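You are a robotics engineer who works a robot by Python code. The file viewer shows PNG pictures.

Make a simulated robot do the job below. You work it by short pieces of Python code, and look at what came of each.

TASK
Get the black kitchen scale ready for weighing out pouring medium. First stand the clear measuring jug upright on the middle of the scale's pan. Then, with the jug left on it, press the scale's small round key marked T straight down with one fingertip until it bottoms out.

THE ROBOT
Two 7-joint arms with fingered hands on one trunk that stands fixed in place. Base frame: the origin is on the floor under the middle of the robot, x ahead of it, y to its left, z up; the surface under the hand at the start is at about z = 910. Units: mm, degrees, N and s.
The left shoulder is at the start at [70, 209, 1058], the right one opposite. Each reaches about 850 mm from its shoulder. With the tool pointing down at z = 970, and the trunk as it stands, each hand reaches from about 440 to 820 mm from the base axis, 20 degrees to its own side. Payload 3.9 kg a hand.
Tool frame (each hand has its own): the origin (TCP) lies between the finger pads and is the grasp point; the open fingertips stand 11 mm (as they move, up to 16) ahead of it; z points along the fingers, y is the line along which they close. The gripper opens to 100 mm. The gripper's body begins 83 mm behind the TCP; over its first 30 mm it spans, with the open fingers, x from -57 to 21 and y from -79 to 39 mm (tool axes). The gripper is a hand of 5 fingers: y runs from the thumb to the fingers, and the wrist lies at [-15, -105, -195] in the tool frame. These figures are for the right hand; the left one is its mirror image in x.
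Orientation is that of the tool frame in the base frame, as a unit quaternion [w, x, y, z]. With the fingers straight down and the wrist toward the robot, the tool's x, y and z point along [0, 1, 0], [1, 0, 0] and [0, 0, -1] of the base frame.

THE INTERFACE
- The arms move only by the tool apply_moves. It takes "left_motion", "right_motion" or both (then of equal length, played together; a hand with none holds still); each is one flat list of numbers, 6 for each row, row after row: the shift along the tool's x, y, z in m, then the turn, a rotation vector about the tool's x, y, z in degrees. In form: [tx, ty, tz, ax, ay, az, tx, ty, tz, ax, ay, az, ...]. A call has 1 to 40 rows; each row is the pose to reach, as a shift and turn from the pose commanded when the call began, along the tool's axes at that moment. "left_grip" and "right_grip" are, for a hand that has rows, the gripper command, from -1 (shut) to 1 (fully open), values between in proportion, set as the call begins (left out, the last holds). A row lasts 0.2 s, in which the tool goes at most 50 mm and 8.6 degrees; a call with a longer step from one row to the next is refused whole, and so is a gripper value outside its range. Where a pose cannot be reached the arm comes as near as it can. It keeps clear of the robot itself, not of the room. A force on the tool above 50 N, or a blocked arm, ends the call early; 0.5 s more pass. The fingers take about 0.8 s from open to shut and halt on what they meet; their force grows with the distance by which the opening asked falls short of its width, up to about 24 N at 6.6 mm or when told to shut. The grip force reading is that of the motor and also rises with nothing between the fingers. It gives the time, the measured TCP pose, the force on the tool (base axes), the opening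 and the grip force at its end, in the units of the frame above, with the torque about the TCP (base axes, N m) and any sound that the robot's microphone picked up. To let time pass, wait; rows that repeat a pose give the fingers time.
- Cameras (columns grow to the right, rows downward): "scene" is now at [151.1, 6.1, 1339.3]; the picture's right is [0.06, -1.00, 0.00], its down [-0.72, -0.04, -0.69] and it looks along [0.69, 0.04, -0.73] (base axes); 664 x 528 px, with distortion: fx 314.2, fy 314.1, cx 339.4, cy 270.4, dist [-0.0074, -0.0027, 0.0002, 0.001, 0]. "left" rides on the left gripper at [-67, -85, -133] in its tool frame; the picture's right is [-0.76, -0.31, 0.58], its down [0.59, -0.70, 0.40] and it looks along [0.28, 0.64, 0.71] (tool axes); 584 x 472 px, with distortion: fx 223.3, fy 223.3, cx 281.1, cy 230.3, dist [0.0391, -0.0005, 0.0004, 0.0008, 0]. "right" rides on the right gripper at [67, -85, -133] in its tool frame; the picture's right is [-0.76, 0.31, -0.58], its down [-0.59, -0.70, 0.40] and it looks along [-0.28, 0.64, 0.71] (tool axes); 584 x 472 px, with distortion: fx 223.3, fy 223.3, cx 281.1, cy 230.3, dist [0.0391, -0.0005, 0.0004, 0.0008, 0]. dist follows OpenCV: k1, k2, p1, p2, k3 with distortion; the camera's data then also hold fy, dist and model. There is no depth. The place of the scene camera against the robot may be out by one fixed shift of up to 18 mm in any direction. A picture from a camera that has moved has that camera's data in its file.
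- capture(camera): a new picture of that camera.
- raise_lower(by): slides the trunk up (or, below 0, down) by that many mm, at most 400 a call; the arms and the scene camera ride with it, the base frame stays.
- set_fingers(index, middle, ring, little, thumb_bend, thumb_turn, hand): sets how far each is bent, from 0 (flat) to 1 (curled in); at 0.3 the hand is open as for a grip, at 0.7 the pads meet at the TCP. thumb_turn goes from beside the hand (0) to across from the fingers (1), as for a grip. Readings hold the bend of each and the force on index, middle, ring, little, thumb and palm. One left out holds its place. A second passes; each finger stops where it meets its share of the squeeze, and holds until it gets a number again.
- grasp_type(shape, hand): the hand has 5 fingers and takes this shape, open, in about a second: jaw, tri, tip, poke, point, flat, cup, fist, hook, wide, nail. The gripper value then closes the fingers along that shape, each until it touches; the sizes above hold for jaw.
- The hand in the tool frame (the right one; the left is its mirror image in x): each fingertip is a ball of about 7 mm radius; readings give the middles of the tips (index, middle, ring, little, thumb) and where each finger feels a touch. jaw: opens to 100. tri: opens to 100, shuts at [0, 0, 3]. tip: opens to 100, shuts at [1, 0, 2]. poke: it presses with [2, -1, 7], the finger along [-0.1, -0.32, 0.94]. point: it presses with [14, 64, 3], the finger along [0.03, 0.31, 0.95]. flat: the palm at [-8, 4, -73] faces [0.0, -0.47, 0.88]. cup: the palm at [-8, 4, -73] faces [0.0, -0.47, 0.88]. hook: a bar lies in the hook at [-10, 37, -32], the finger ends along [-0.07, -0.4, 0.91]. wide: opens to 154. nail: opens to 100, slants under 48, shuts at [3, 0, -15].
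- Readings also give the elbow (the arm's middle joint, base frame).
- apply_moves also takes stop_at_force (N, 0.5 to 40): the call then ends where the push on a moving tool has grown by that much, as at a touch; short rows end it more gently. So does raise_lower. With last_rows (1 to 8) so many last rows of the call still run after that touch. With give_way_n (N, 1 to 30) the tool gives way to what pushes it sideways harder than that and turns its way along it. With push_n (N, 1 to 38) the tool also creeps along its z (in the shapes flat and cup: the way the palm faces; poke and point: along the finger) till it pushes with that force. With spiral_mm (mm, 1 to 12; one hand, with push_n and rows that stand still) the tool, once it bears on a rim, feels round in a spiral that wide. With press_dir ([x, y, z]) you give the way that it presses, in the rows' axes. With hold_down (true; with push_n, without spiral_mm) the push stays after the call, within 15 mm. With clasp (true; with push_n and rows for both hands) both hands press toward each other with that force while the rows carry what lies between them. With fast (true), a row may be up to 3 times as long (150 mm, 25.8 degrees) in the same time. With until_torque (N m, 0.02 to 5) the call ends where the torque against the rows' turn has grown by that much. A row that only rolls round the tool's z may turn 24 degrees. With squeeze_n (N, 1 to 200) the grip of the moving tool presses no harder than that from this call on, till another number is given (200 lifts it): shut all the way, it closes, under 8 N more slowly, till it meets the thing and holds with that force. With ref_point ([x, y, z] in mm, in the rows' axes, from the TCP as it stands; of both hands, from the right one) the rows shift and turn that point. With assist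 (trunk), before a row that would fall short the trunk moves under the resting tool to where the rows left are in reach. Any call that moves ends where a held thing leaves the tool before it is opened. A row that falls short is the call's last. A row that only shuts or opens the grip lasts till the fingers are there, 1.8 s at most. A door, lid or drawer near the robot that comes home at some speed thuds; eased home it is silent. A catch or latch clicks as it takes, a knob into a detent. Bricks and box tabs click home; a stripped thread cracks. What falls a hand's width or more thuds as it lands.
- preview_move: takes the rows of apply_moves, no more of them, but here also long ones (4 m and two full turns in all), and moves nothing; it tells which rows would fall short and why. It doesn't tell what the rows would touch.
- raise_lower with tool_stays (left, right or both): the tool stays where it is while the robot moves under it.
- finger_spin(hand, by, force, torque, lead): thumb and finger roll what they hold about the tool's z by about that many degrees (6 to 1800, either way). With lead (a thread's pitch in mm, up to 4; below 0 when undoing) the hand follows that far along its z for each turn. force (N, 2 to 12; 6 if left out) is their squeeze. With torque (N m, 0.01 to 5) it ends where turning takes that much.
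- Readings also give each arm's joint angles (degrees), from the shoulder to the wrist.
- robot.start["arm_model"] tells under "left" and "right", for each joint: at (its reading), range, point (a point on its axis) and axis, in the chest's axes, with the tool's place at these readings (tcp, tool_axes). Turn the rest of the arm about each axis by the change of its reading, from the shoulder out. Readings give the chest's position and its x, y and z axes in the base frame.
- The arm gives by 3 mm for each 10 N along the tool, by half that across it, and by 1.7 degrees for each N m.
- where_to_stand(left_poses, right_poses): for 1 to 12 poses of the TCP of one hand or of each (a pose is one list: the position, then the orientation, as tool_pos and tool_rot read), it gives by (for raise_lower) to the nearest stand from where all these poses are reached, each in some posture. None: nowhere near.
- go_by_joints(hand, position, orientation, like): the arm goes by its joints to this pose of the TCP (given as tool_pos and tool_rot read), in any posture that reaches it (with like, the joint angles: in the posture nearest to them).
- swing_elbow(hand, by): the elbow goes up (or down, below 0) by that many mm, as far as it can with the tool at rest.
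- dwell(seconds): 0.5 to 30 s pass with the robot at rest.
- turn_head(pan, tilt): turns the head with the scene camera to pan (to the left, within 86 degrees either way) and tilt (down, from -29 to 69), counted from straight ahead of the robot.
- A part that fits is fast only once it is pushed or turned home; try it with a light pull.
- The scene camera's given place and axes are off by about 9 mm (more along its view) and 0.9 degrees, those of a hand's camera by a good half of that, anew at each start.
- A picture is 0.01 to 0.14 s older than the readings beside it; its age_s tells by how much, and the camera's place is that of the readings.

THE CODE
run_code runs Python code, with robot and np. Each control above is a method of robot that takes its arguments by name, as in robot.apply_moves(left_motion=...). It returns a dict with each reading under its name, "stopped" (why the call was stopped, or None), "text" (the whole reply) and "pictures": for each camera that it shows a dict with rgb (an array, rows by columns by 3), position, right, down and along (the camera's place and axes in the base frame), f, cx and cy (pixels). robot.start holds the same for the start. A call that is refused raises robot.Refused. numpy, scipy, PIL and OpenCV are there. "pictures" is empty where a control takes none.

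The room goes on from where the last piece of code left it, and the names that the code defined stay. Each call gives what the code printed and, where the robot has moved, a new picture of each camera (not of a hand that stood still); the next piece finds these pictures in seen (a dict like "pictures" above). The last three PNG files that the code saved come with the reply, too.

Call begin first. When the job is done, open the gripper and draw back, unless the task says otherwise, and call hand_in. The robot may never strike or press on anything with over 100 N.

Request:
begin()

```text
The code runs in /workdir/runs/start0.
time_s: 0.0
left_tool_pos: [490.1, 161.7, 1155.2]
left_tool_rot: [0.0, 0.707, 0.707, 0.0]
left_ft_force: [0.7, 0.2, -0.3]
left_wrist_torque: [0.01, -0.01, -0.01]
left_finger_gap: 99.8
left_gripper_force: 0.0
left_shape: jaw
left_bend: [0.3, 0.3, 0.3, 0.3, 0.3, 0.98]
left_finger forces: [0.0, 0.0, 0.0, 0.1, 0.1, 0.0]
left_fingertips: [[-5.9, 55.4, -0.2], [11.5, 56.2, 4.3], [27.9, 57.5, 0.3], [43.9, 54.1, -20.5], [0.4, -58.4, 2.4]]
left_joint angles: [153.3, 50.4, 65.4, 104.8, 74.7, 99.0, -160.5]
left_elbow: [171.5, 410.9, 1237.9]
right_tool_pos: [587.4, -183.3, 1154.8]
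right_tool_rot: [0.0, 0.707, 0.707, 0.0]
right_ft_force: [0.4, -0.5, 0.2]
right_wrist_torque: [0.01, 0.02, -0.01]
right_finger_gap: 100.0
right_gripper_force: 0.0
right_shape: jaw
right_bend: [0.3, 0.3, 0.3, 0.3, 0.3, 0.98]
right_finger forces: [0.0, 0.1, 0.1, 0.1, 0.0, 0.0]
right_fingertips: [[6.2, 56.1, 0.8], [-10.6, 57.3, 4.3], [-27.3, 57.1, -0.7], [-43.6, 53.2, -21.5], [-0.2, -58.0, 2.8]]
right_joint angles: [153.1, 36.6, 49.2, 84.2, 91.0, 82.3, -168.0]
right_elbow: [196.8, -362.2, 1269.4]
trunk travel left (down, up): [-700.0, 140.0]
chest position: [0.7, -0.0, 1057.8]
chest axes: [[1.0, 0.0, 0.0], [0.0, 1.0, 0.0], [0.0, 0.0, 1.0]]
head pan, tilt: [3.5, 46.5]
at 0 s; pictures: scene, right, left
```

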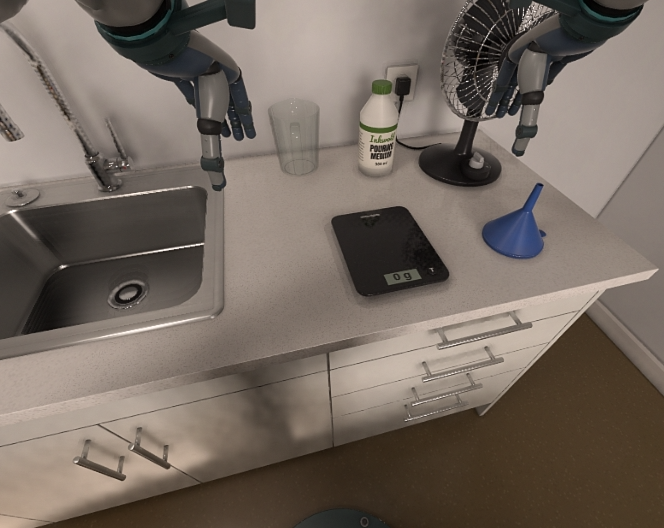

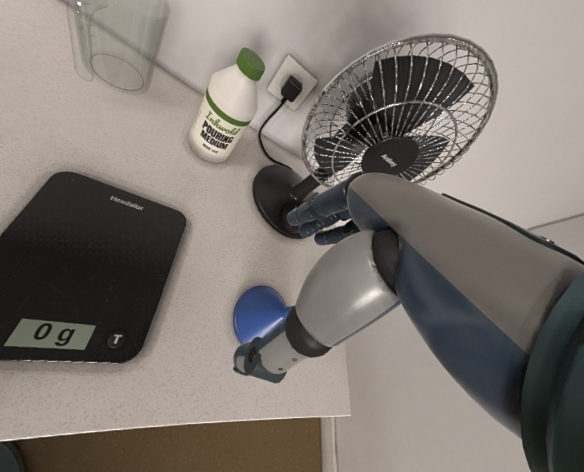

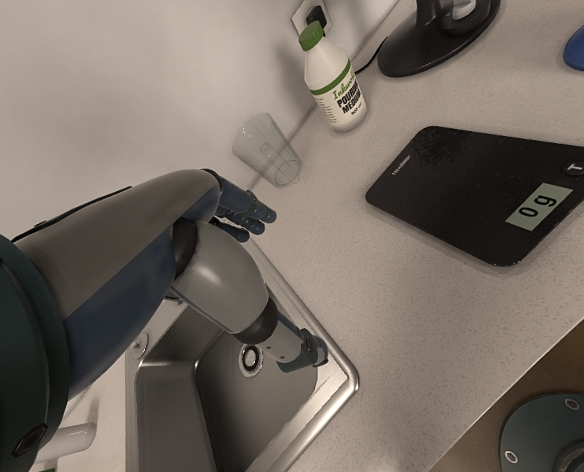

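```python
import numpy as np, cv2
from PIL import Image
print(robot.start.keys())
P=robot.start['pictures']
for k,v in P.items():
    print(k,{a:b for a,b in v.items() if a!='rgb'})
print(robot.start['arm_model'])
def crop(pic,x0,y0,x1,y1,s,name):
    im=pic['rgb'][y0:y1,x0:x1]
    im=cv2.resize(im,None,fx=s,fy=s,interpolation=cv2.INTER_CUBIC)
    Image.fromarray(im).save(name)
crop(P['scene'],240,70,460,310,4,'a.png')
crop(P['right'],0,0,220,130,5,'b.png')
crop(P['left'],210,90,330,210,7,'c.png')
```

```text
dict_keys(['stopped', 'text', 'time_s', 'left_tool_pos', 'left_tool_rot', 'left_ft_force', 'left_wrist_torque', 'left_finger_gap', 'left_gripper_force', 'left_shape', 'left_bend', 'left_finger forces', 'left_fingertips', 'left_joint angles', 'left_elbow', 'right_tool_pos', 'right_tool_rot', 'right_ft_force', 'right_wrist_torque', 'right_finger_gap', 'right_gripper_force', 'right_shape', 'right_bend', 'right_finger forces', 'right_fingertips', 'right_joint angles', 'right_elbow', 'trunk travel left (down, up)', 'chest position', 'chest axes', 'head pan, tilt', 'pictures', 'arm_model'])
scene {'position': array([ 151.1,    6.1, 1339.3]), 'right': array([ 0.0608, -0.9981,  0.    ]), 'down': array([-0.7246, -0.0442, -0.6878]), 'along': array([ 0.6865,  0.0418, -0.7259]), 'f': 314.2, 'cx': 339.4, 'cy': 270.4, 'fy': 314.1, 'dist': array([-0.0074, -0.0027,  0.0002,  0.001 ,  0.    ]), 'model': 'radial', 'age_s': 0.122}
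right {'position': array([ 501.8, -116.5, 1287.8]), 'right': array([ 0.3069, -0.7577,  0.576 ]), 'down': array([-0.7026, -0.5886, -0.4   ]), 'along': array([ 0.642 , -0.282 , -0.7129]), 'f': 223.3, 'cx': 281.1, 'cy': 230.3, 'fy': 223.3, 'dist': array([ 0.0391, -0.0005,  0.0004,  0.0008,  0.    ]), 'model': 'radial', 'age_s': 0.097}
left {'position': array([ 406.4,   95.7, 1286.5]), 'right': array([-0.3052, -0.757 , -0.5778]), 'down': array([-0.7031,  0.5883, -0.3994]), 'along': array([ 0.6423,  0.2843, -0.7117]), 'f': 223.3, 'cx': 281.1, 'cy': 230.3, 'fy': 223.3, 'dist': array([ 0.0391, -0.0005,  0.0004,  0.0008,  0.    ]), 'model': 'radial', 'age_s': 0.121}
{'left': {'at': [153.35, 50.36, 65.36, 104.78, 74.72, 98.98, -160.53], 'range': [[-66.0, 170.0], [-23.0, 147.0], [-147.0, 147.0], [2.0, 144.0], [-164.0, 164.0], [-164.0, 164.0], [-172.0, 172.0]], 'point': [[70.0, 139.5, 0.0], [70.0, 208.7, 0.0], [94.7, 275.3, 49.3], [172.8, 413.4, 177.3], [249.9, 349.5, 227.0], [385.3, 176.1, 290.9], [418.4, 176.1, 246.9]], 'axis': [[0.0, -1.0, 0.0], [-0.8938, 0.0, 0.4486], [-0.2862, -0.7701, -0.5702], [0.6684, 0.266, -0.6946], [-0.5909, 0.7571, -0.2787], [-0.0707, 0.8164, 0.5731], [-0.6019, -0.0001, 0.7986]], 'slides': [False, False, False, False, False, False, False], 'tcp': [490.5, 161.1, 95.9], 'tool_axes': [[-0.0001, 1.0, 0.0], [1.0, 0.0001, 0.0001], [0.0001, 0.0, -1.0]]}, 'right': {'at': [153.1, 36.61, 49.2, 84.23, 91.01, 82.29, -168.03], 'range': [[-66.0, 170.0], [-23.0, 147.0], [-147.0, 147.0], [2.0, 144.0], [-164.0, 164.0], [-164.0, 164.0], [-172.0, 172.0]], 'point': [[70.0, -139.5, 0.0], [70.0, -208.7, 0.0], [101.4, -260.3, 61.9], [198.0, -362.5, 209.4], [294.7, -323.3, 249.5], [482.4, -198.5, 290.4], [515.5, -198.5, 246.5]], 'axis': [[0.0, -1.0, 0.0], [0.8918, 0.0, -0.4524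], [0.3631, -0.5964, 0.7159], [-0.4989, 0.5245, 0.69], [0.8194, 0.5447, 0.1785], [0.158, 0.847, -0.5075], [0.6021, -0.0002, -0.7984]], 'slides': [False, False, False, False, False, False, False], 'tcp': [587.6, -183.5, 95.5], 'tool_axes': [[0.0002, 1.0, 0.0], [1.0, -0.0002, 0.0004], [0.0004, 0.0, -1.0]]}}
at 0 s; pictures: a.png, b.png, c.png
```

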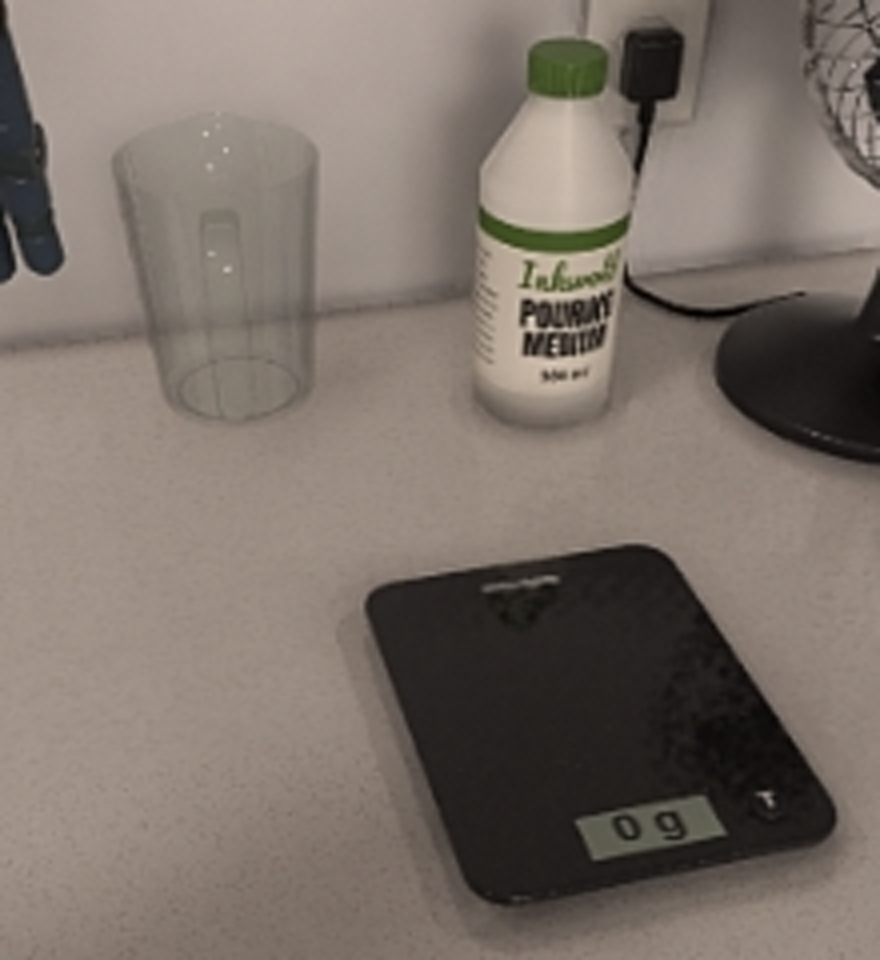

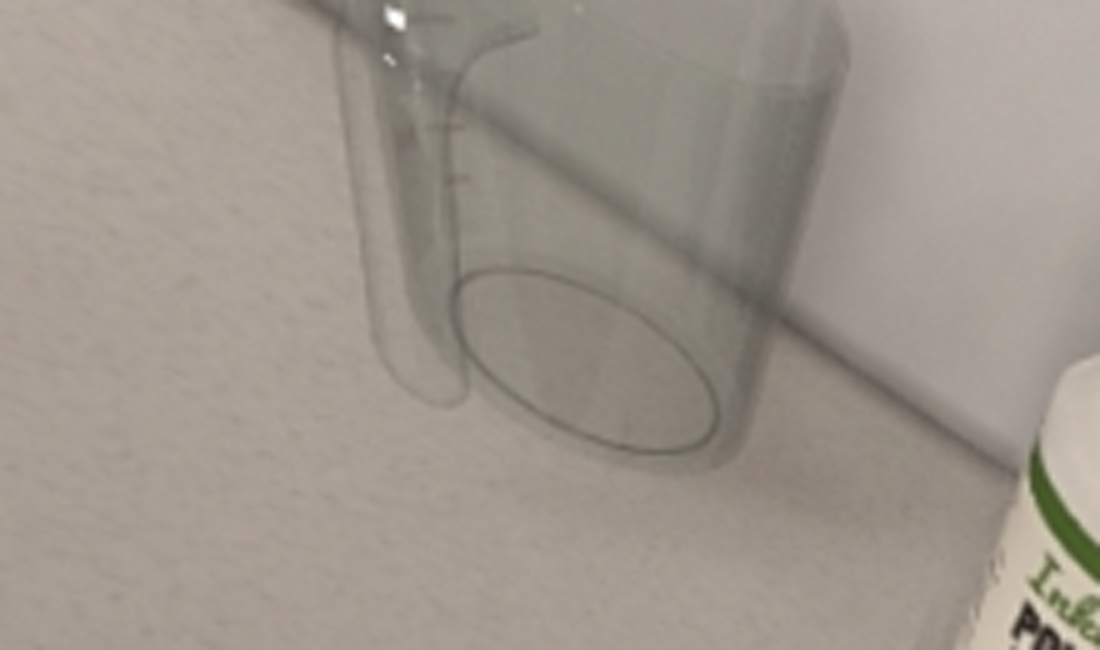

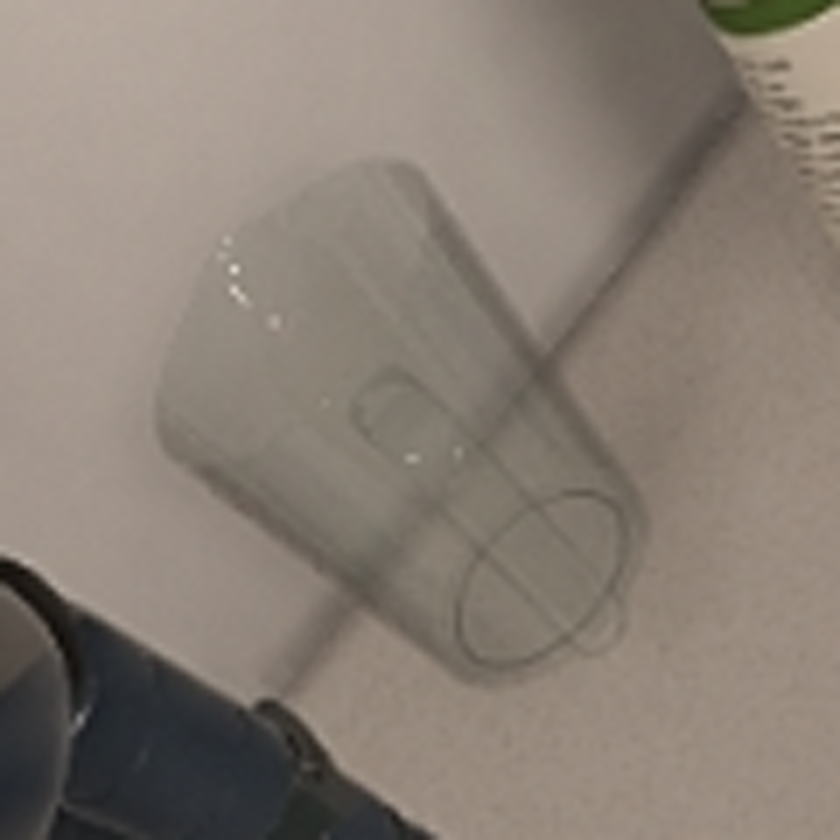

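```python
from scipy.spatial.transform import Rotation as Rot
def Kof(p): return np.array([[p['f'],0,p['cx']],[0,p.get('fy',p['f']),p['cy']],[0,0,1.]])
def Rc(p): return np.array([p['right'],p['down'],p['along']])
def ray(p,u,v):
    n=cv2.undistortPoints(np.array([[[u,v]]],float),Kof(p),np.array(p['dist'],float))[0,0]
    d=Rc(p).T@np.array([n[0],n[1],1.]); return np.array(p['position'],float),d/np.linalg.norm(d)
def proj(p,X):
    X=np.atleast_2d(np.array(X,float)); c=(X-p['position'])@Rc(p).T
    return cv2.projectPoints(c,np.zeros(3),np.zeros(3),Kof(p),np.array(p['dist'],float))[0][:,0]
def onz(p,u,v,z):
    o,d=ray(p,u,v); return o+d*(z-o[2])/d[2]
def tri(obs):
    A=np.zeros((3,3));b=np.zeros(3);rs=[]
    for p,u,v in obs:
        o,d=ray(p,u,v);M=np.eye(3)-np.outer(d,d);A+=M;b+=M@o;rs.append((M,o))
    X=np.linalg.solve(A,b)
    return X.round(1),[round(float(np.linalg.norm(M@(X-o))),1) for M,o in rs]
S,R_,L=P['scene'],P['right'],P['left']
print('jug floor',tri([(S,240+241/4,70+387/4),(R_,587/5,360/5),(L,210+542/7,90+577/7)]))
print('T',tri([(S,240+767/4,70+801/4),(R_,117,340),(L,575,168)]))
print('cap',tri([(S,240+567/4,70+52/4),(R_,253,59),(L,309,32)]))
for n,(u,v) in dict(bl=(331,218),br=(404,205),fr=(451,278),fl=(360,297)).items():
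    print(n,onz(S,u,v,930))
for n,(u,v) in dict(rimL=(240+113/4,70+160/4),rimR=(240+320/4,70+155/4)).items():
    print(n,[onz(S,u,v,z).round() for z in (1030,1040,1050,1060)])
crop(P['right'],0,150,220,380,4,'a.png')
crop(P['left'],350,100,584,290,4,'b.png')
```

```text
jug floor (array([868.4, 152.3, 942.6]), [7.6, 2.3, 9.7])
T (array([ 525.3, -121.7,  946.5]), [8.6, 1.0, 8.5])
cap (array([ 881.7,  -31.9, 1125.6]), [11.1, 0.5, 10.8])
bl [690.79136127  56.93315081 930.        ]
br [ 748.17932266 -102.21553749  930.        ]
fr [ 531.76149399 -166.84530269  930.        ]
fl [479.48745912  -8.18369192 930.        ]
rimL [array([1016.,  248., 1030.]), array([ 988.,  240., 1040.]), array([ 960.,  232., 1050.]), array([ 932.,  224., 1060.])]
rimR [array([1032.,  112., 1030.]), array([1004.,  108., 1040.]), array([ 975.,  105., 1050.]), array([ 947.,  101., 1060.])]
at 0 s; pictures: a.png, b.png
```

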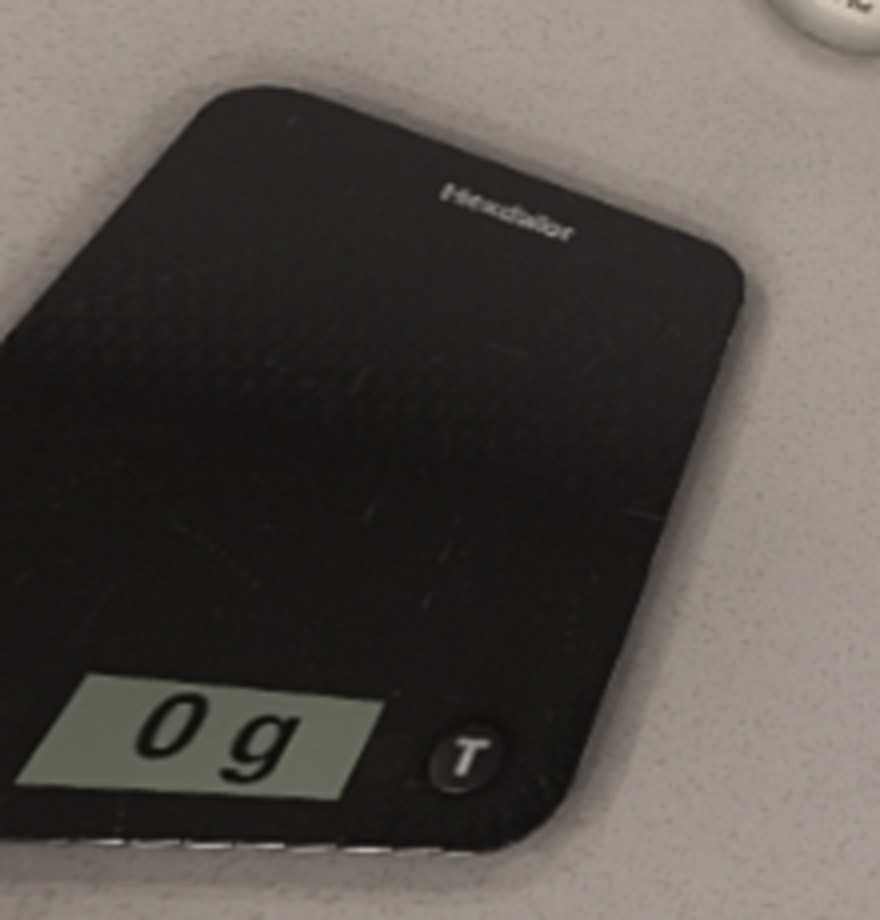

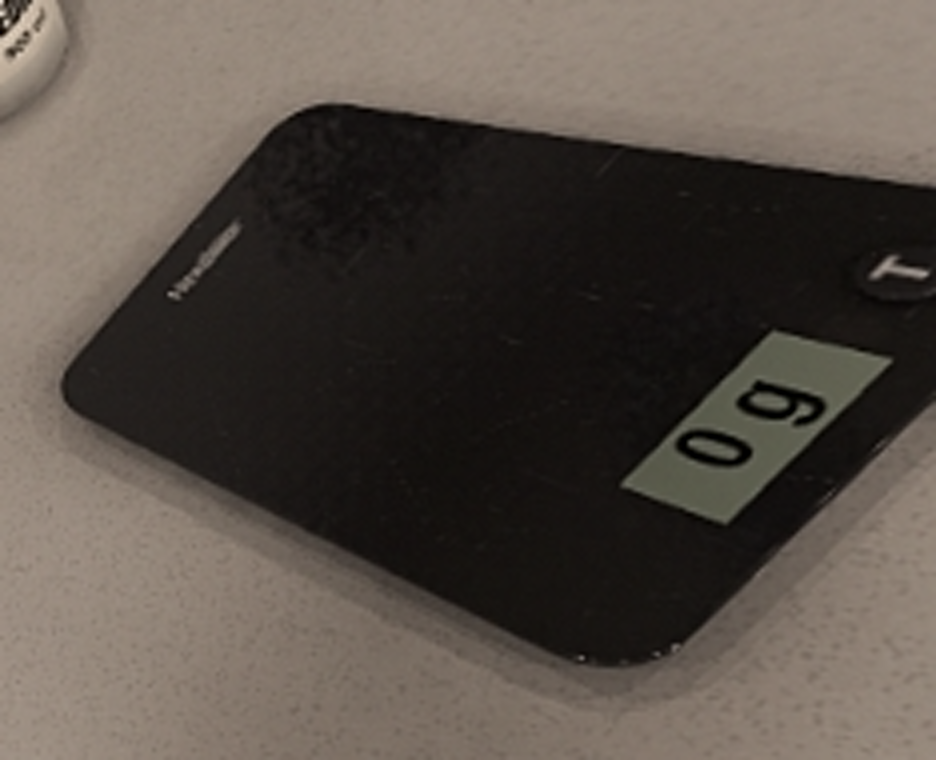

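```python
print('jug floor',tri([(R_,587/5,360/5),(L,210+542/7,90+577/7)]))
def f4(x0,y0,u,v,s=4): return (x0+(u+.5)/s-.5,y0+(v+.5)/s-.5)
pairs={'T':((468,757),(900,270)),'dTL':((89,674),(621,486)),'dTR':((385,702),(773,331)),'dBR':((339,800),(893,359)),'dBL':((16,783),(727,525)),'H':((443,191),(174,295)),'t':((573,235),(238,226))}
for k,(a,b) in pairs.items():
    print(k,tri([(R_,*f4(0,150,*a)),(L,*f4(350,100,*b))]))
print('cap',tri([(R_,253,59),(L,309,32)]))
print('handle bottom',tri([(R_,430/5,395/5),(L,210+605/7,90+645/7)]))
print('handle top',tri([(S,240+220/4,70+215/4),(L,210+385/7,90+395/7)]))
print(robot.start['left_tool_rot'])
```

```text
jug floor (array([882.8, 161. , 926.3]), [3.9, 3.9])
T (array([ 526.7, -120.7,  933.7]), [0.8, 0.8])
dTL (array([511.8, -36.9, 933.4]), [0.6, 0.6])
dTR (array([530.1, -93.6, 932.1]), [0.4, 0.4])
dBR (array([ 507.5, -101.2,  931.5]), [0.9, 0.9])
dBL (array([489.2, -44.1, 932.7]), [0.7, 0.7])
H (array([667.1,   2.9, 937.2]), [0.5, 0.5])
t (array([681.5, -34.7, 932.3]), [1.4, 1.4])
cap (array([ 891.4,  -29.4, 1116.5]), [4.4, 4.4])
handle bottom (array([806.2, 150.9, 945.6]), [2.6, 2.6])
handle top (array([ 749.3,  133. , 1098. ]), [7.3, 7.3])
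[0.0, 0.707, 0.707, 0.0]
at 0 s; pictures: none, as the robot has not moved
```

```python
def q2R(q): return Rot.from_quat([q[1],q[2],q[3],q[0]]).as_matrix()
def R2q(R):
    x,y,z,w=Rot.from_matrix(R).as_quat(); return [float(w),float(x),float(y),float(z)]
R0=np.array([[0,1,0],[1,0,0],[0,0,-1.]]).T
cmd={h:[np.array(robot.start[h+'_tool_pos'],float),q2R(robot.start[h+'_tool_rot'])] for h in ('left','right')}
last=robot.start
def rows_to(h,pos,R=None,step=30,astep=6,hold=0,frm=None):
    p0,Ra=frm or cmd[h]
    R=Ra if R is None else R
    d=Ra.T@(np.array(pos,float)-p0); rv=Rot.from_matrix(Ra.T@R).as_rotvec(degrees=True)
    n=int(max(1,np.ceil(np.linalg.norm(d)/step),np.ceil(np.linalg.norm(rv)/astep)))
    rows=[list(d*(i/n)/1000)+list(rv*(i/n)) for i in range(1,n+1)]
    rows+= [rows[-1]]*hold
    return [float(x) for r in rows for x in r]
def show(r,h):
    print('t',r['time_s'],'stopped',r['stopped'],'| pos',r[h+'_tool_pos'],'rot',r[h+'_tool_rot'],'F',r[h+'_ft_force'],'T',r[h+'_wrist_torque'],'gap',r[h+'_finger_gap'],'gf',r[h+'_gripper_force'],'ff',r[h+'_finger forces'],'elbow',r[h+'_elbow'],'q',r[h+'_joint angles'])
    for l in r['text'].split('\n'):
        if 'sound' in l.lower() or 'heard' in l.lower() or 'short' in l.lower(): print('  >>',l)
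def sync(h,r): cmd[h]=[np.array(r[h+'_tool_pos'],float),q2R(r[h+'_tool_rot'])]
def go(h,pos,R=None,step=30,astep=6,hold=0,grip=None,**kw):
    global last
    a={h+'_motion':rows_to(h,pos,R,step,astep,hold)}
    if grip is not None: a[h+'_grip']=grip
    r=robot.apply_moves(**a,**kw); last=r
    R=cmd[h][1] if R is None else R
    err=np.linalg.norm(np.array(r[h+'_tool_pos'])-pos)
    if r['stopped'] or err>4: sync(h,r)
    else: cmd[h]=[np.array(pos,float),R]
    show(r,h); return r
def prev(h,pos,R=None,frm=None):
    r=robot.preview_move(**{h+'_motion':rows_to(h,pos,R,45,8)}); print(r['text'])
print('faucet base',onz(S,108,187,915))
prev('left',[660,190,1190])
r=go('left',[660,190,1190])
```

```text
faucet base [805.14236863 628.38641427 915.        ]
left hand would fall short: row 3, 4 (row 3: joint 7 at its end (1 is at the shoulder); short by 15.0 mm and 0.0 degrees; another posture of the arm reaches the last pose; with assist the robot looks for a place from which the rows are in reach)
left fingertips at the last pose, as now bent (base frame): [[715.0, 183.0, 1189.0], [717.0, 200.0, 1185.0], [718.0, 217.0, 1189.0], [714.0, 232.0, 1210.0], [602.0, 189.0, 1186.0]]
t 1.8 stopped None | pos [602.8, 179.7, 1176.4] rot [0.0, 0.707, 0.707, 0.0] F [-0.3, 0.1, -0.2] T [-0.01, 0.0, 0.0] gap 99.8 gf 0.1 ff [0.0, 0.0, 0.0, 0.1, 0.0, 0.1] elbow [216.5, 347.0, 1266.4] q [148.9, 33.6, 54.1, 75.7, 88.9, 87.0, -172.8]
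  >> left hand out of reach, approached as far as the arm can: row 5 (row 5: joint 7 at its end (1 is at the shoulder); short by 30.0 mm and 0.0 degrees)
at 2 s; pictures: scene, left
```

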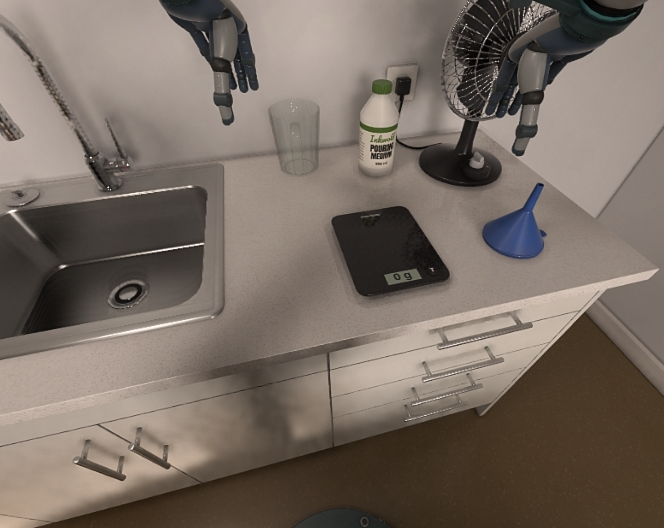

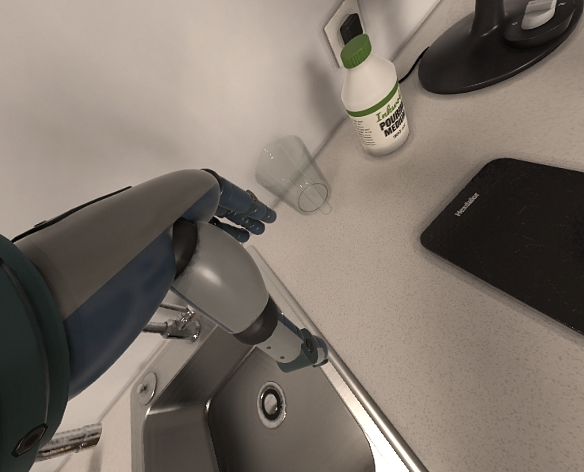

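```python
from scipy.optimize import least_squares
AM=robot.start['arm_model']
def fk(h,q,chest=(0.7,0,1057.8)):
    m=AM[h];R=np.eye(3);t=np.zeros(3);pts=[]
    for i in range(7):
        p=np.array(m['point'][i]);a=np.array(m['axis'][i]);a=a/np.linalg.norm(a)
        pts.append(R@p+t+chest)
        Ri=Rot.from_rotvec(a*np.radians(q[i]-m['at'][i])).as_matrix()
        t=R@(p-Ri@p)+t;R=R@Ri
    return R@np.array(m['tcp'])+t+chest,R@np.array(m['tool_axes']).T,np.array(pts)
print(fk('left',last['left_joint angles']))
def iks(h,pos,R,n=40,chest=(0.7,0,1057.8),seed=0):
    rg=np.array(AM[h]['range']);rs=np.random.RandomState(seed);out=[]
    def res(q):
        p,Rr,_=fk(h,q,chest);return np.r_[p-pos,Rot.from_matrix(Rr@R.T).as_rotvec()*200]
    for i in range(n):
        s=least_squares(res,rs.uniform(rg[:,0],rg[:,1]),bounds=(rg[:,0],rg[:,1]),max_nfev=60)
        if s.cost<1:
            q=s.x;mar=np.min(np.minimum(q-rg[:,0],rg[:,1]-q));out.append((round(mar),q.round(),fk(h,q,chest)[2][3].round()))
    return sorted(out,key=lambda x:-x[0])
def Rh(az,pitch=0):
    a=np.radians(az);t=np.radians(pitch)
    z=np.array([np.cos(a)*np.cos(t),np.sin(a)*np.cos(t),-np.sin(t)]);y=np.array([-np.sin(a),np.cos(a),0]);return np.array([np.cross(y,z),y,z]).T
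for s in iks('left',np.array([800,150,1030.]),Rh(7),25): print(s)
crop(seen['left'],240,120,350,230,8,'a.png')
```

```text
(array([ 604.06899034,  179.84362781, 1176.52342763]), array([[ 1.62001198e-03,  9.99998225e-01,  9.72358911e-04],
       [ 9.99998385e-01, -1.62077419e-03,  7.83578636e-04],
       [ 7.85163212e-04,  9.71087934e-04, -9.99999225e-01]]), array([[  70.7       ,  139.5       , 1057.8       ],
       [  70.7       ,  208.7       , 1057.8       ],
       [ 107.86134926,  256.57012888, 1119.4735347 ],
       [ 216.41503123,  348.15881911, 1265.70222529],
       [ 311.49110059,  313.28238723, 1313.05077897],
       [ 498.72304935,  194.88227821, 1371.44205869],
       [ 531.86319838,  194.84931679, 1327.47230277]]))
(33, array([ 78.,  10., 105.,  56., -51., 105., -37.]), array([ 354.,  231., 1003.]))
(33, array([ 95.,  10.,  73.,  56., -21., 106., -23.]), array([ 359.,  230., 1072.]))
(32, array([ 96.,   9.,  69.,  56., -18., 106., -21.]), array([ 359.,  228., 1079.]))
(27, array([ 105.,    4.,   50.,   56., -115., -100., -128.]), array([ 354.,  206., 1116.]))
(6, array([117., -17.,   8.,  56.,  54.,  78.,  11.]), array([ 328.,  119., 1156.]))
(0, array([  64.,    2.,  135.,   56.,  164.,  -96., -166.]), array([339., 198., 948.]))
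(0, array([  78.,   10.,  105.,   56., -164., -106., -150.]), array([ 354.,  232., 1003.]))
at 2 s; pictures: a.png
```

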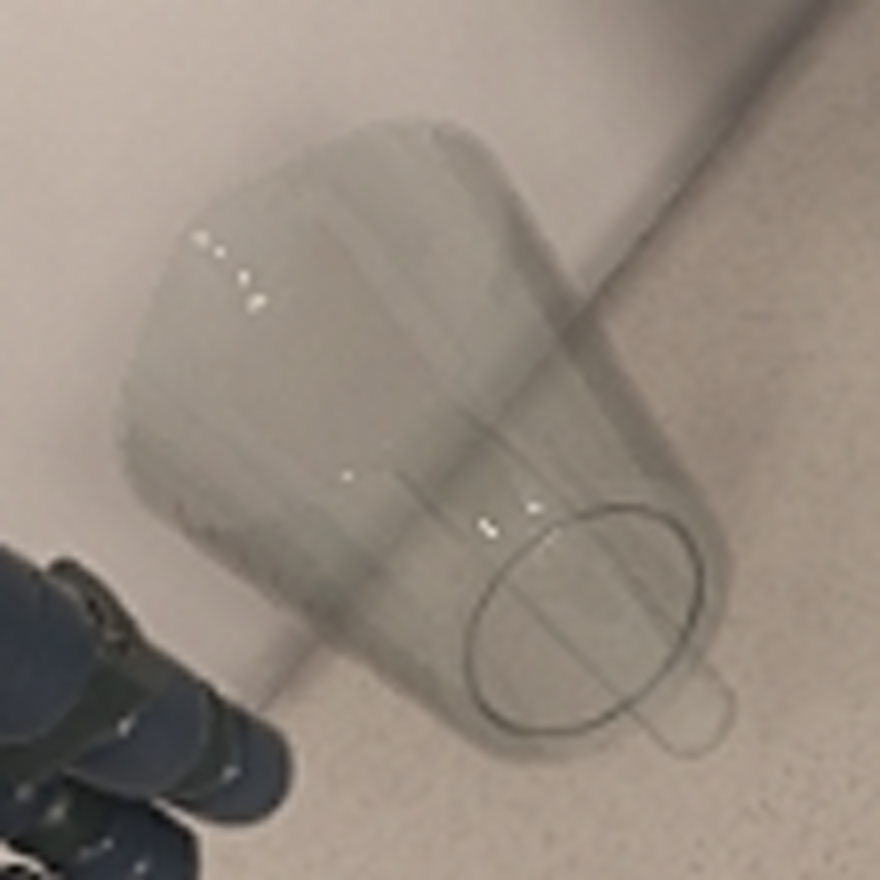

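```python
tp=np.array([660,200,1150.]);tR=Rh(0,10)
prev('left',tp,tR)
sol=iks('left',tp,tR,20)
for s in sol: print(s)
q0=np.array(last['left_joint angles'])
q1=sol[0][1]
for t in np.linspace(0,1,9):
    p,Rr,pts=fk('left',q0+(q1-q0)*t);print(p.round(),Rr[:,2].round(2),pts[3].round(),pts[5].round())
```

```text
every row is in reach
left fingertips at the last pose, as now bent (base frame): [[662.0, 254.0, 1157.0], [663.0, 256.0, 1139.0], [656.0, 257.0, 1123.0], [633.0, 253.0, 1112.0], [664.0, 141.0, 1150.0]]
(38, array([113.,  42.,  82., 106., -18., 125., -51.]), array([ 287.,  381., 1144.]))
(38, array([122.,  41.,  72., 106.,  -9., 121., -43.]), array([ 277.,  375., 1174.]))
(38, array([113.,  42.,  81., 106., -18., 125., -51.]), array([ 286.,  381., 1146.]))
(36, array([134.,  36.,  58., 106.,   4., 113., -32.]), array([ 260.,  359., 1217.]))
(33, array([ 96.,  42., 101., 106., -34., 131., -66.]), array([ 303.,  380., 1088.]))
(28, array([ 112.,   42.,   83.,  106., -111., -126., -144.]), array([ 288.,  381., 1141.]))
(18, array([152.,  21.,  36., 106.,  29.,  93., -10.]), array([ 223.,  296., 1288.]))
(7, array([ -56.,  140., -110.,  106.,   -7.,  120.,  -42.]), array([ 275.,  374., 1181.]))
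(1, array([ 167.,  -22.,    5.,  106.,  -80.,  -46., -137.]), array([ 158.,   97., 1310.]))
[ 604.  180. 1177.] [ 0.  0. -1.] [ 216.  348. 1266.] [ 499.  195. 1371.]
[ 613.  187. 1145.] [ 0.  0. -1.] [ 230.  352. 1253.] [ 506.  177. 1339.]
[ 624.  194. 1121.] [ 0.07  0.   -1.  ] [ 242.  356. 1239.] [ 510.  161. 1308.]
[ 636.  199. 1106.] [ 0.19  0.   -0.98] [ 253.  360. 1225.] [ 509.  145. 1280.]
[ 649.  202. 1100.] [ 0.36  0.   -0.93] [ 263.  364. 1210.] [ 505.  132. 1253.]
[ 660.  203. 1102.] [ 0.55  0.   -0.84] [ 271.  368. 1194.] [ 498.  119. 1229.]
[ 667.  201. 1113.] [ 0.74 -0.   -0.68] [ 278.  372. 1178.] [ 488.  109. 1207.]
[ 667.  199. 1130.] [ 0.89 -0.01 -0.45] [ 283.  376. 1162.] [ 477.  100. 1187.]
[ 660.  196. 1152.] [ 0.99 -0.01 -0.17] [ 288.  380. 1145.] [ 464.   92. 1170.]
at 2 s; pictures: scene
```

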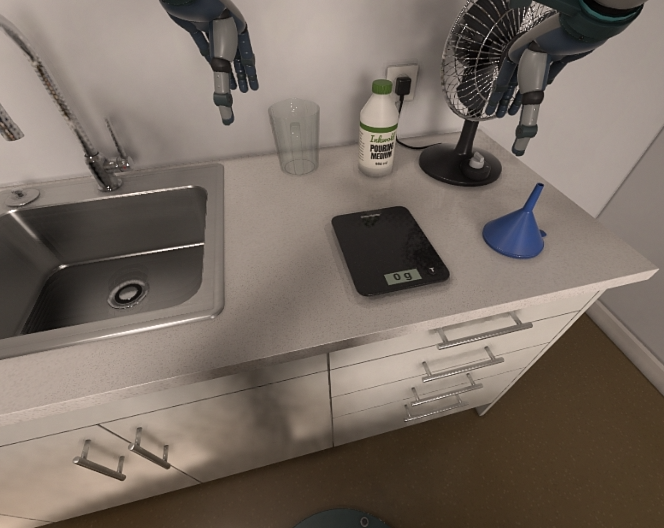

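```python
V=[S,R_,L,seen['left']]
r=go('left',tp,tR)
```

```text
t 6.3 stopped None | pos [659.9, 200.5, 1150.7] rot [0.644, 0.0, 0.765, 0.001] F [0.2, -1.3, 0.2] T [-0.01, 0.01, 0.01] gap 99.8 gf 0.1 ff [0.0, 0.0, 0.0, 0.1, 0.1, 0.0] elbow [237.9, 327.4, 1258.2] q [144.6, 28.7, 44.5, 105.6, 18.3, 102.2, -19.3]
at 6 s; pictures: scene, left
```

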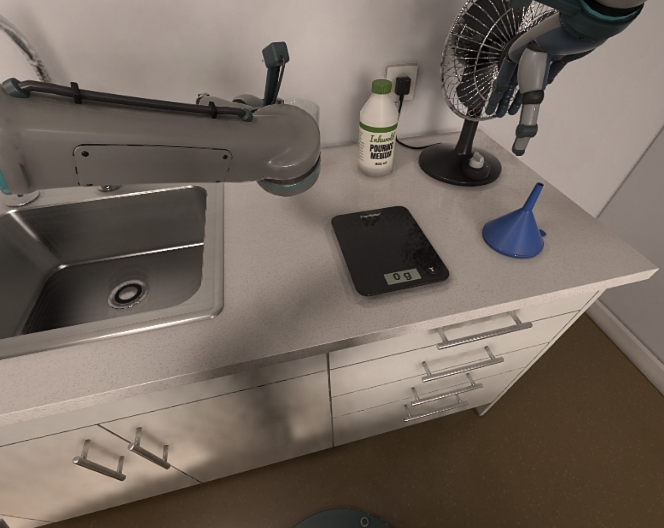

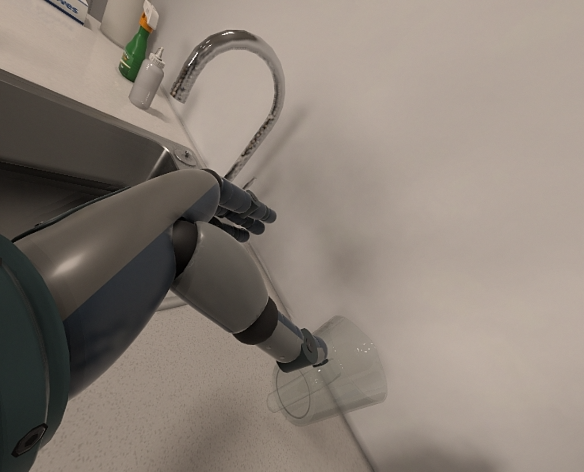

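```python
V.append(seen['left'])
def Rz(a): return Rot.from_euler('z',a,degrees=True).as_matrix()
print('funnel',tri([(S,540,185),(V[0],540,185)]) if 0 else onz(S,513,240,910))
print('fan base',onz(S,460,165,910), 'fan hub',ray(R_,390,160))
prev('right',[560,-240,1130],Rz(50)@R0)
prev('right',[540,-240,1130],Rz(35)@R0)
```

```text
funnel [ 665.85992987 -323.3774813   910.        ]
fan base [ 978.42175901 -277.4425475   910.        ] fan hub (array([ 501.8, -116.5, 1287.8]), array([ 0.87472342, -0.40223353, -0.27030931]))
right hand would fall short: row 1, 2, 3, 4, 5, 6, 7 (row 1: joint 7 at its end (1 is at the shoulder); short by 4.0 mm and 3.0 degrees; another posture of the arm reaches the last pose; with assist the robot looks for a place from which the rows are in reach)
right fingertips at the last pose, as now bent (base frame): [[591.0, -194.0, 1129.0], [605.0, -204.0, 1125.0], [618.0, -215.0, 1129.0], [627.0, -227.0, 1150.0], [523.0, -285.0, 1126.0]]
right hand would fall short: row 1, 2, 3, 4, 5 (row 1: joint 7 at its end (1 is at the shoulder); short by 6.0 mm and 3.0 degrees; another posture of the arm reaches the last pose; with assist the robot looks for a place from which the rows are in reach)
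right fingertips at the last pose, as now bent (base frame): [[582.0, -204.0, 1129.0], [593.0, -217.0, 1125.0], [603.0, -230.0, 1129.0], [608.0, -245.0, 1150.0], [493.0, -273.0, 1126.0]]
at 6 s; pictures: scene
```

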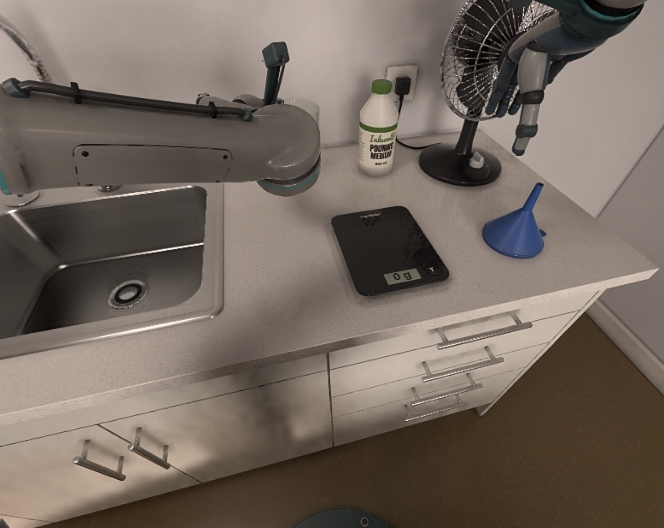

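```python
def Rd(yaw,tilt): return Rz(yaw)@Rot.from_euler('y',-tilt,degrees=True).as_matrix()@R0
print(Rd(0,20)[:,2])
for pos,Rr in [([600,-170,1120],Rd(50,25)),([620,-150,1100],Rd(60,30))]:
    prev('right',pos,Rr)
    print('cam',pos+Rr@[67,-85,-133],Rr@[-0.28,0.64,0.71],'wrist',pos+Rr@[-15,-105,-195])
```

```text
[ 0.34202014  0.         -0.93969262]
right hand would fall short: row 2, 3, 4, 5, 6, 7 (row 2: joint 7 at its end (1 is at the shoulder); short by 4.0 mm and 4.0 degrees; another posture of the arm reaches the last pose; with assist the robot looks for a place from which the rows are in reach)
right fingertips at the last pose, as now bent (base frame): [[628.0, -128.0, 1142.0], [643.0, -136.0, 1140.0], [655.0, -149.0, 1143.0], [658.0, -168.0, 1160.0], [567.0, -210.0, 1092.0]]
cam [ 463.0271789  -229.00435523 1204.61638343] [ 0.78020722  0.49421208 -0.37300284] wrist [ 497.34902042 -315.67053111 1252.35510099]
right hand would fall short: row 3, 4, 5, 6, 7, 8, 9 (row 3: joint 7 at its end (1 is at the shoulder); short by 10.0 mm and 9.0 degrees; another posture of the arm reaches the last pose; with assist the robot looks for a place from which the rows are in reach)
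right fingertips at the last pose, as now bent (base frame): [[639.0, -106.0, 1127.0], [656.0, -111.0, 1124.0], [669.0, -121.0, 1128.0], [675.0, -141.0, 1144.0], [596.0, -192.0, 1067.0]]
cam [ 491.92021829 -237.84068935 1172.6813787 ] [ 0.69711524  0.64743902 -0.29487804] wrist [ 538.77404736 -320.68747687 1216.37495374]
at 6 s; pictures: scene
```

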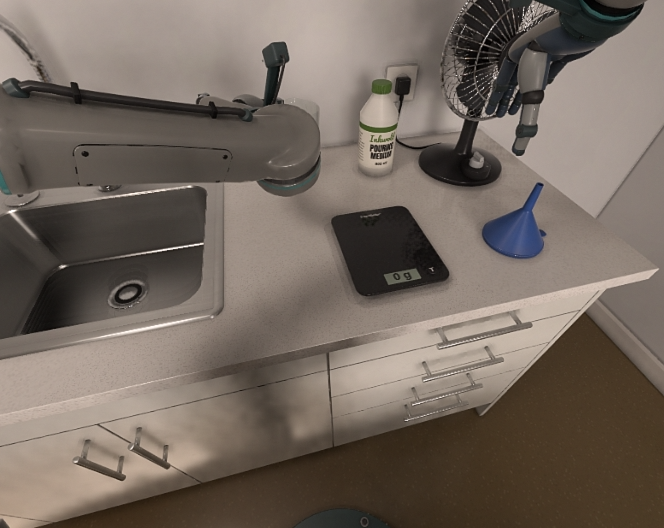

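```python
for pos,Rr in [([600,-170,1120],Rd(40,25)),([526,-121,945],Rd(20,19)),([526,-121,945],Rd(0,19)),([526,-121,945],Rd(-20,19))]:
    print(pos)
    for s in iks('right',np.array(pos,float),Rr,25)[:7]: print('  ',s)
```

```text
[600, -170, 1120]
   (46, array([117.,  65.,  89.,  98., -55., -57.,  11.]), array([ 205., -457., 1125.]))
   (23, array([147.,  59.,  51.,  98., -39., -44.,  -3.]), array([ 177., -445., 1187.]))
   (20, array([150.,  58.,  47.,  98., -36., -43.,  -5.]), array([ 174., -442., 1194.]))
   (19, array([ 85.,  60., 128.,  98., -66., -73.,  19.]), array([ 237., -446., 1062.]))
   (16, array([154.,  56.,  41.,  98., 129.,  40., 150.]), array([ 169., -435., 1209.]))
   (15, array([139.,  62.,  61.,  98., 111.,  48., 157.]), array([ 185., -451., 1169.]))
   (3, array([ 161.,  -20.,  -31.,   98., -111.,   81.,   62.]), array([ 187., -127., 1310.]))
[526, -121, 945]
   (12, array([ 117.,   70.,   69.,  132., -110.,  -57.,   75.]), array([ 187., -470., 1105.]))
   (12, array([  80.,   70.,  107.,  132.,   34.,   68., -147.]), array([ 194., -470., 1045.]))
   (10, array([  52.,   63.,  137.,  132.,   27.,   79., -159.]), array([ 201., -457.,  984.]))
   (8, array([  50.,   62.,  139.,  132.,   26.,   80., -161.]), array([ 202., -454.,  978.]))
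   (8, array([ 162.,   43.,   20.,  132., -126.,  -28.,   99.]), array([ 164., -397., 1257.]))
   (7, array([  49.,   62.,  140.,  132.,   25.,   81., -161.]), array([ 202., -453.,  975.]))
   (2, array([168.,  27.,  12., 132.,  19.,  18., -58.]), array([ 155., -335., 1305.]))
[526, -121, 945]
   (10, array([ 106.,   61.,   81.,  134., -110.,  -88.,  107.]), array([ 230., -447., 1098.]))
   (10, array([ -36.,  131., -137.,  134.,   32.,   68., -102.]), array([ 208., -413., 1211.]))
   (10, array([ 125.,   58.,   62.,  134.,   25.,   80., -116.]), array([ 222., -439., 1147.]))
   (10, array([ 110.,   61.,   78.,  134., -110.,  -87.,  107.]), array([ 229., -446., 1107.]))
   (10, array([147.,  47.,  40., 134.,  34.,  66., -99.]), array([ 204., -405., 1224.]))
   (10, array([  64.,   56.,  123.,  134.,    2.,  105., -147.]), array([ 241., -434.,  993.]))
   (10, array([  78.,   60.,  109.,  134.,    9.,   99., -138.]), array([ 238., -444., 1033.]))
[526, -121, 945]
   (15, array([ 110.,   48.,   78.,  129.,    8.,  115., -118.]), array([ 275., -403., 1124.]))
   (15, array([ 122.,   45.,   66.,  129.,   18.,  107., -109.]), array([ 266., -394., 1165.]))
   (15, array([ 130.,   42.,   58.,  129.,  -93., -100.,  139.]), array([ 257., -383., 1195.]))
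   (15, array([135.,  40.,  54., 129.,  28.,  96., -99.]), array([ 251., -375., 1212.]))
   (15, array([146.,  32.,  44., 129.,  39.,  85., -89.]), array([ 232., -344., 1256.]))
   (15, array([ 112.,   48.,   76.,  129.,   10.,  114., -117.]), array([ 274., -402., 1130.]))
   (11, array([159.,  16.,  32., 129.,  54.,  65., -74.]), array([ 195., -274., 1311.]))
at 6 s; pictures: none, as the robot has not moved
```

```python
prev('right',[590,-200,1120],Rd(10,30))
r=go('right',[590,-200,1120],Rd(10,30))
V.append(r['pictures']['right'])
r=go('left',[720,130,1110],Rh(-25,10))
V.append(r['pictures']['left'])
```

```text
every row is in reach
right fingertips at the last pose, as now bent (base frame): [[636.0, -186.0, 1147.0], [643.0, -202.0, 1144.0], [644.0, -219.0, 1148.0], [633.0, -236.0, 1164.0], [542.0, -209.0, 1087.0]]
t 7.9 stopped None | pos [590.6, -200.4, 1120.1] rot [0.167, 0.62, 0.741, 0.198] F [-0.5, -1.1, 0.0] T [0.0, -0.04, -0.02] gap 100.0 gf 0.1 ff [0.1, 0.1, 0.0, 0.0, 0.0, 0.1] elbow [148.5, -462.7, 1180.0] q [155.6, 64.2, 47.3, 116.3, 59.6, 51.4, -141.5]
Traceback (most recent call last):
  File "code11", line 4, in <module>
    V.append(r['pictures']['right'])
             ~~~~~~~~~~~~~^^^^^^^^^
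KeyError: 'right'
at 8 s; pictures: scene, right
```

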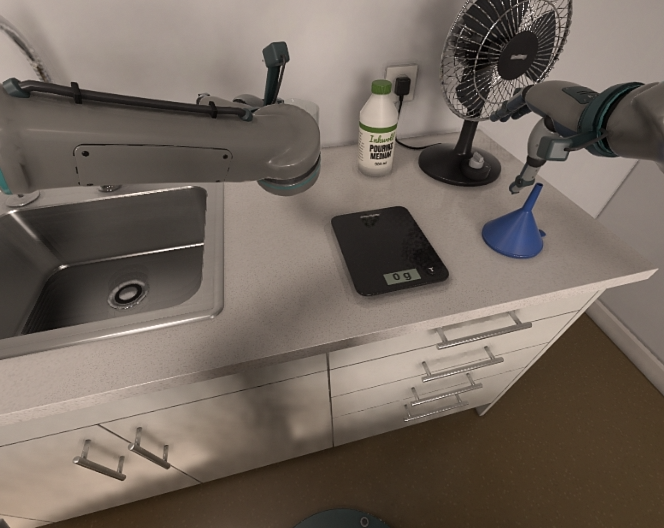

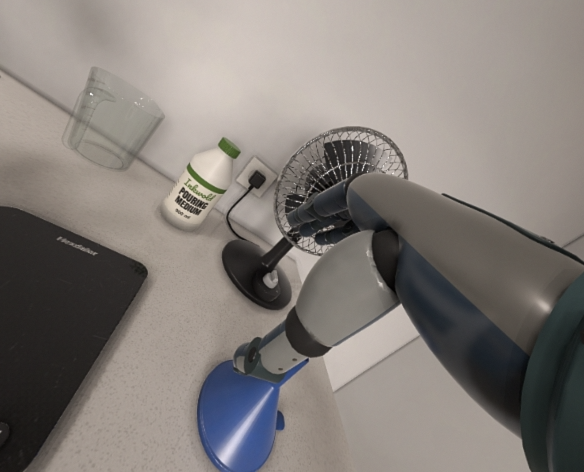

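```python
V.append(seen['right'])
def cap(c):
    r=robot.capture(camera=c); return r['pictures'][c]
r=go('left',[720,100,1090],Rh(-15,10))
V.append(cap('left'))
def view(p,X,half,s,name,up=(0,0,1),gain=True,marks=None):
    # virtual upright pinhole view centred on X; returns a camera dict
    o=np.array(p['position'],float);al=np.array(X,float)-o;D=np.linalg.norm(al);al/=D
    rt=np.cross(al,up);rt/=np.linalg.norm(rt);dn=np.cross(al,rt)
    f=s/2/(half/D);c=s/2-.5
    uu,vv=np.meshgrid(np.arange(s),np.arange(s))
    pts=o+al*100+((uu-c)/f*100)[...,None]*rt+((vv-c)/f*100)[...,None]*dn
    m=proj(p,pts.reshape(-1,3)).reshape(s,s,2).astype(np.float32)
    im=cv2.remap(p['rgb'],m[...,0],m[...,1],cv2.INTER_CUBIC)
    if gain:
        lo,hi=np.percentile(im[im>0],[1,99.5]);im=np.clip((im.astype(float)-lo)/(hi-lo)*255,0,255).astype(np.uint8)
    q=dict(position=o,right=rt,down=dn,along=al,f=f,fy=f,cx=c,cy=c,dist=np.zeros(5),rgb=im.copy())
    if marks is not None:
        for u,v in proj(q,marks): cv2.circle(im,(int(round(u)),int(round(v))),2,(255,0,0),-1)
    if name: Image.fromarray(im).save(name)
    return q
va=view(V[-2],[870,160,1000],130,800,'a.png')
vb=view(V[-1],[870,160,1000],130,800,'b.png')
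```

```text
t 9.3 stopped None | pos [721.7, 98.4, 1090.1] rot [0.637, 0.099, 0.76, -0.082] F [0.1, 0.6, 0.5] T [0.01, 0.02, -0.01] gap 99.8 gf 0.1 ff [0.1, 0.0, 0.0, 0.1, 0.0, 0.0] elbow [299.2, 290.5, 1218.9] q [128.5, 21.1, 50.8, 94.7, 13.0, 88.7, -12.0]
at 9 s; pictures: scene, left, a.png, b.png
```

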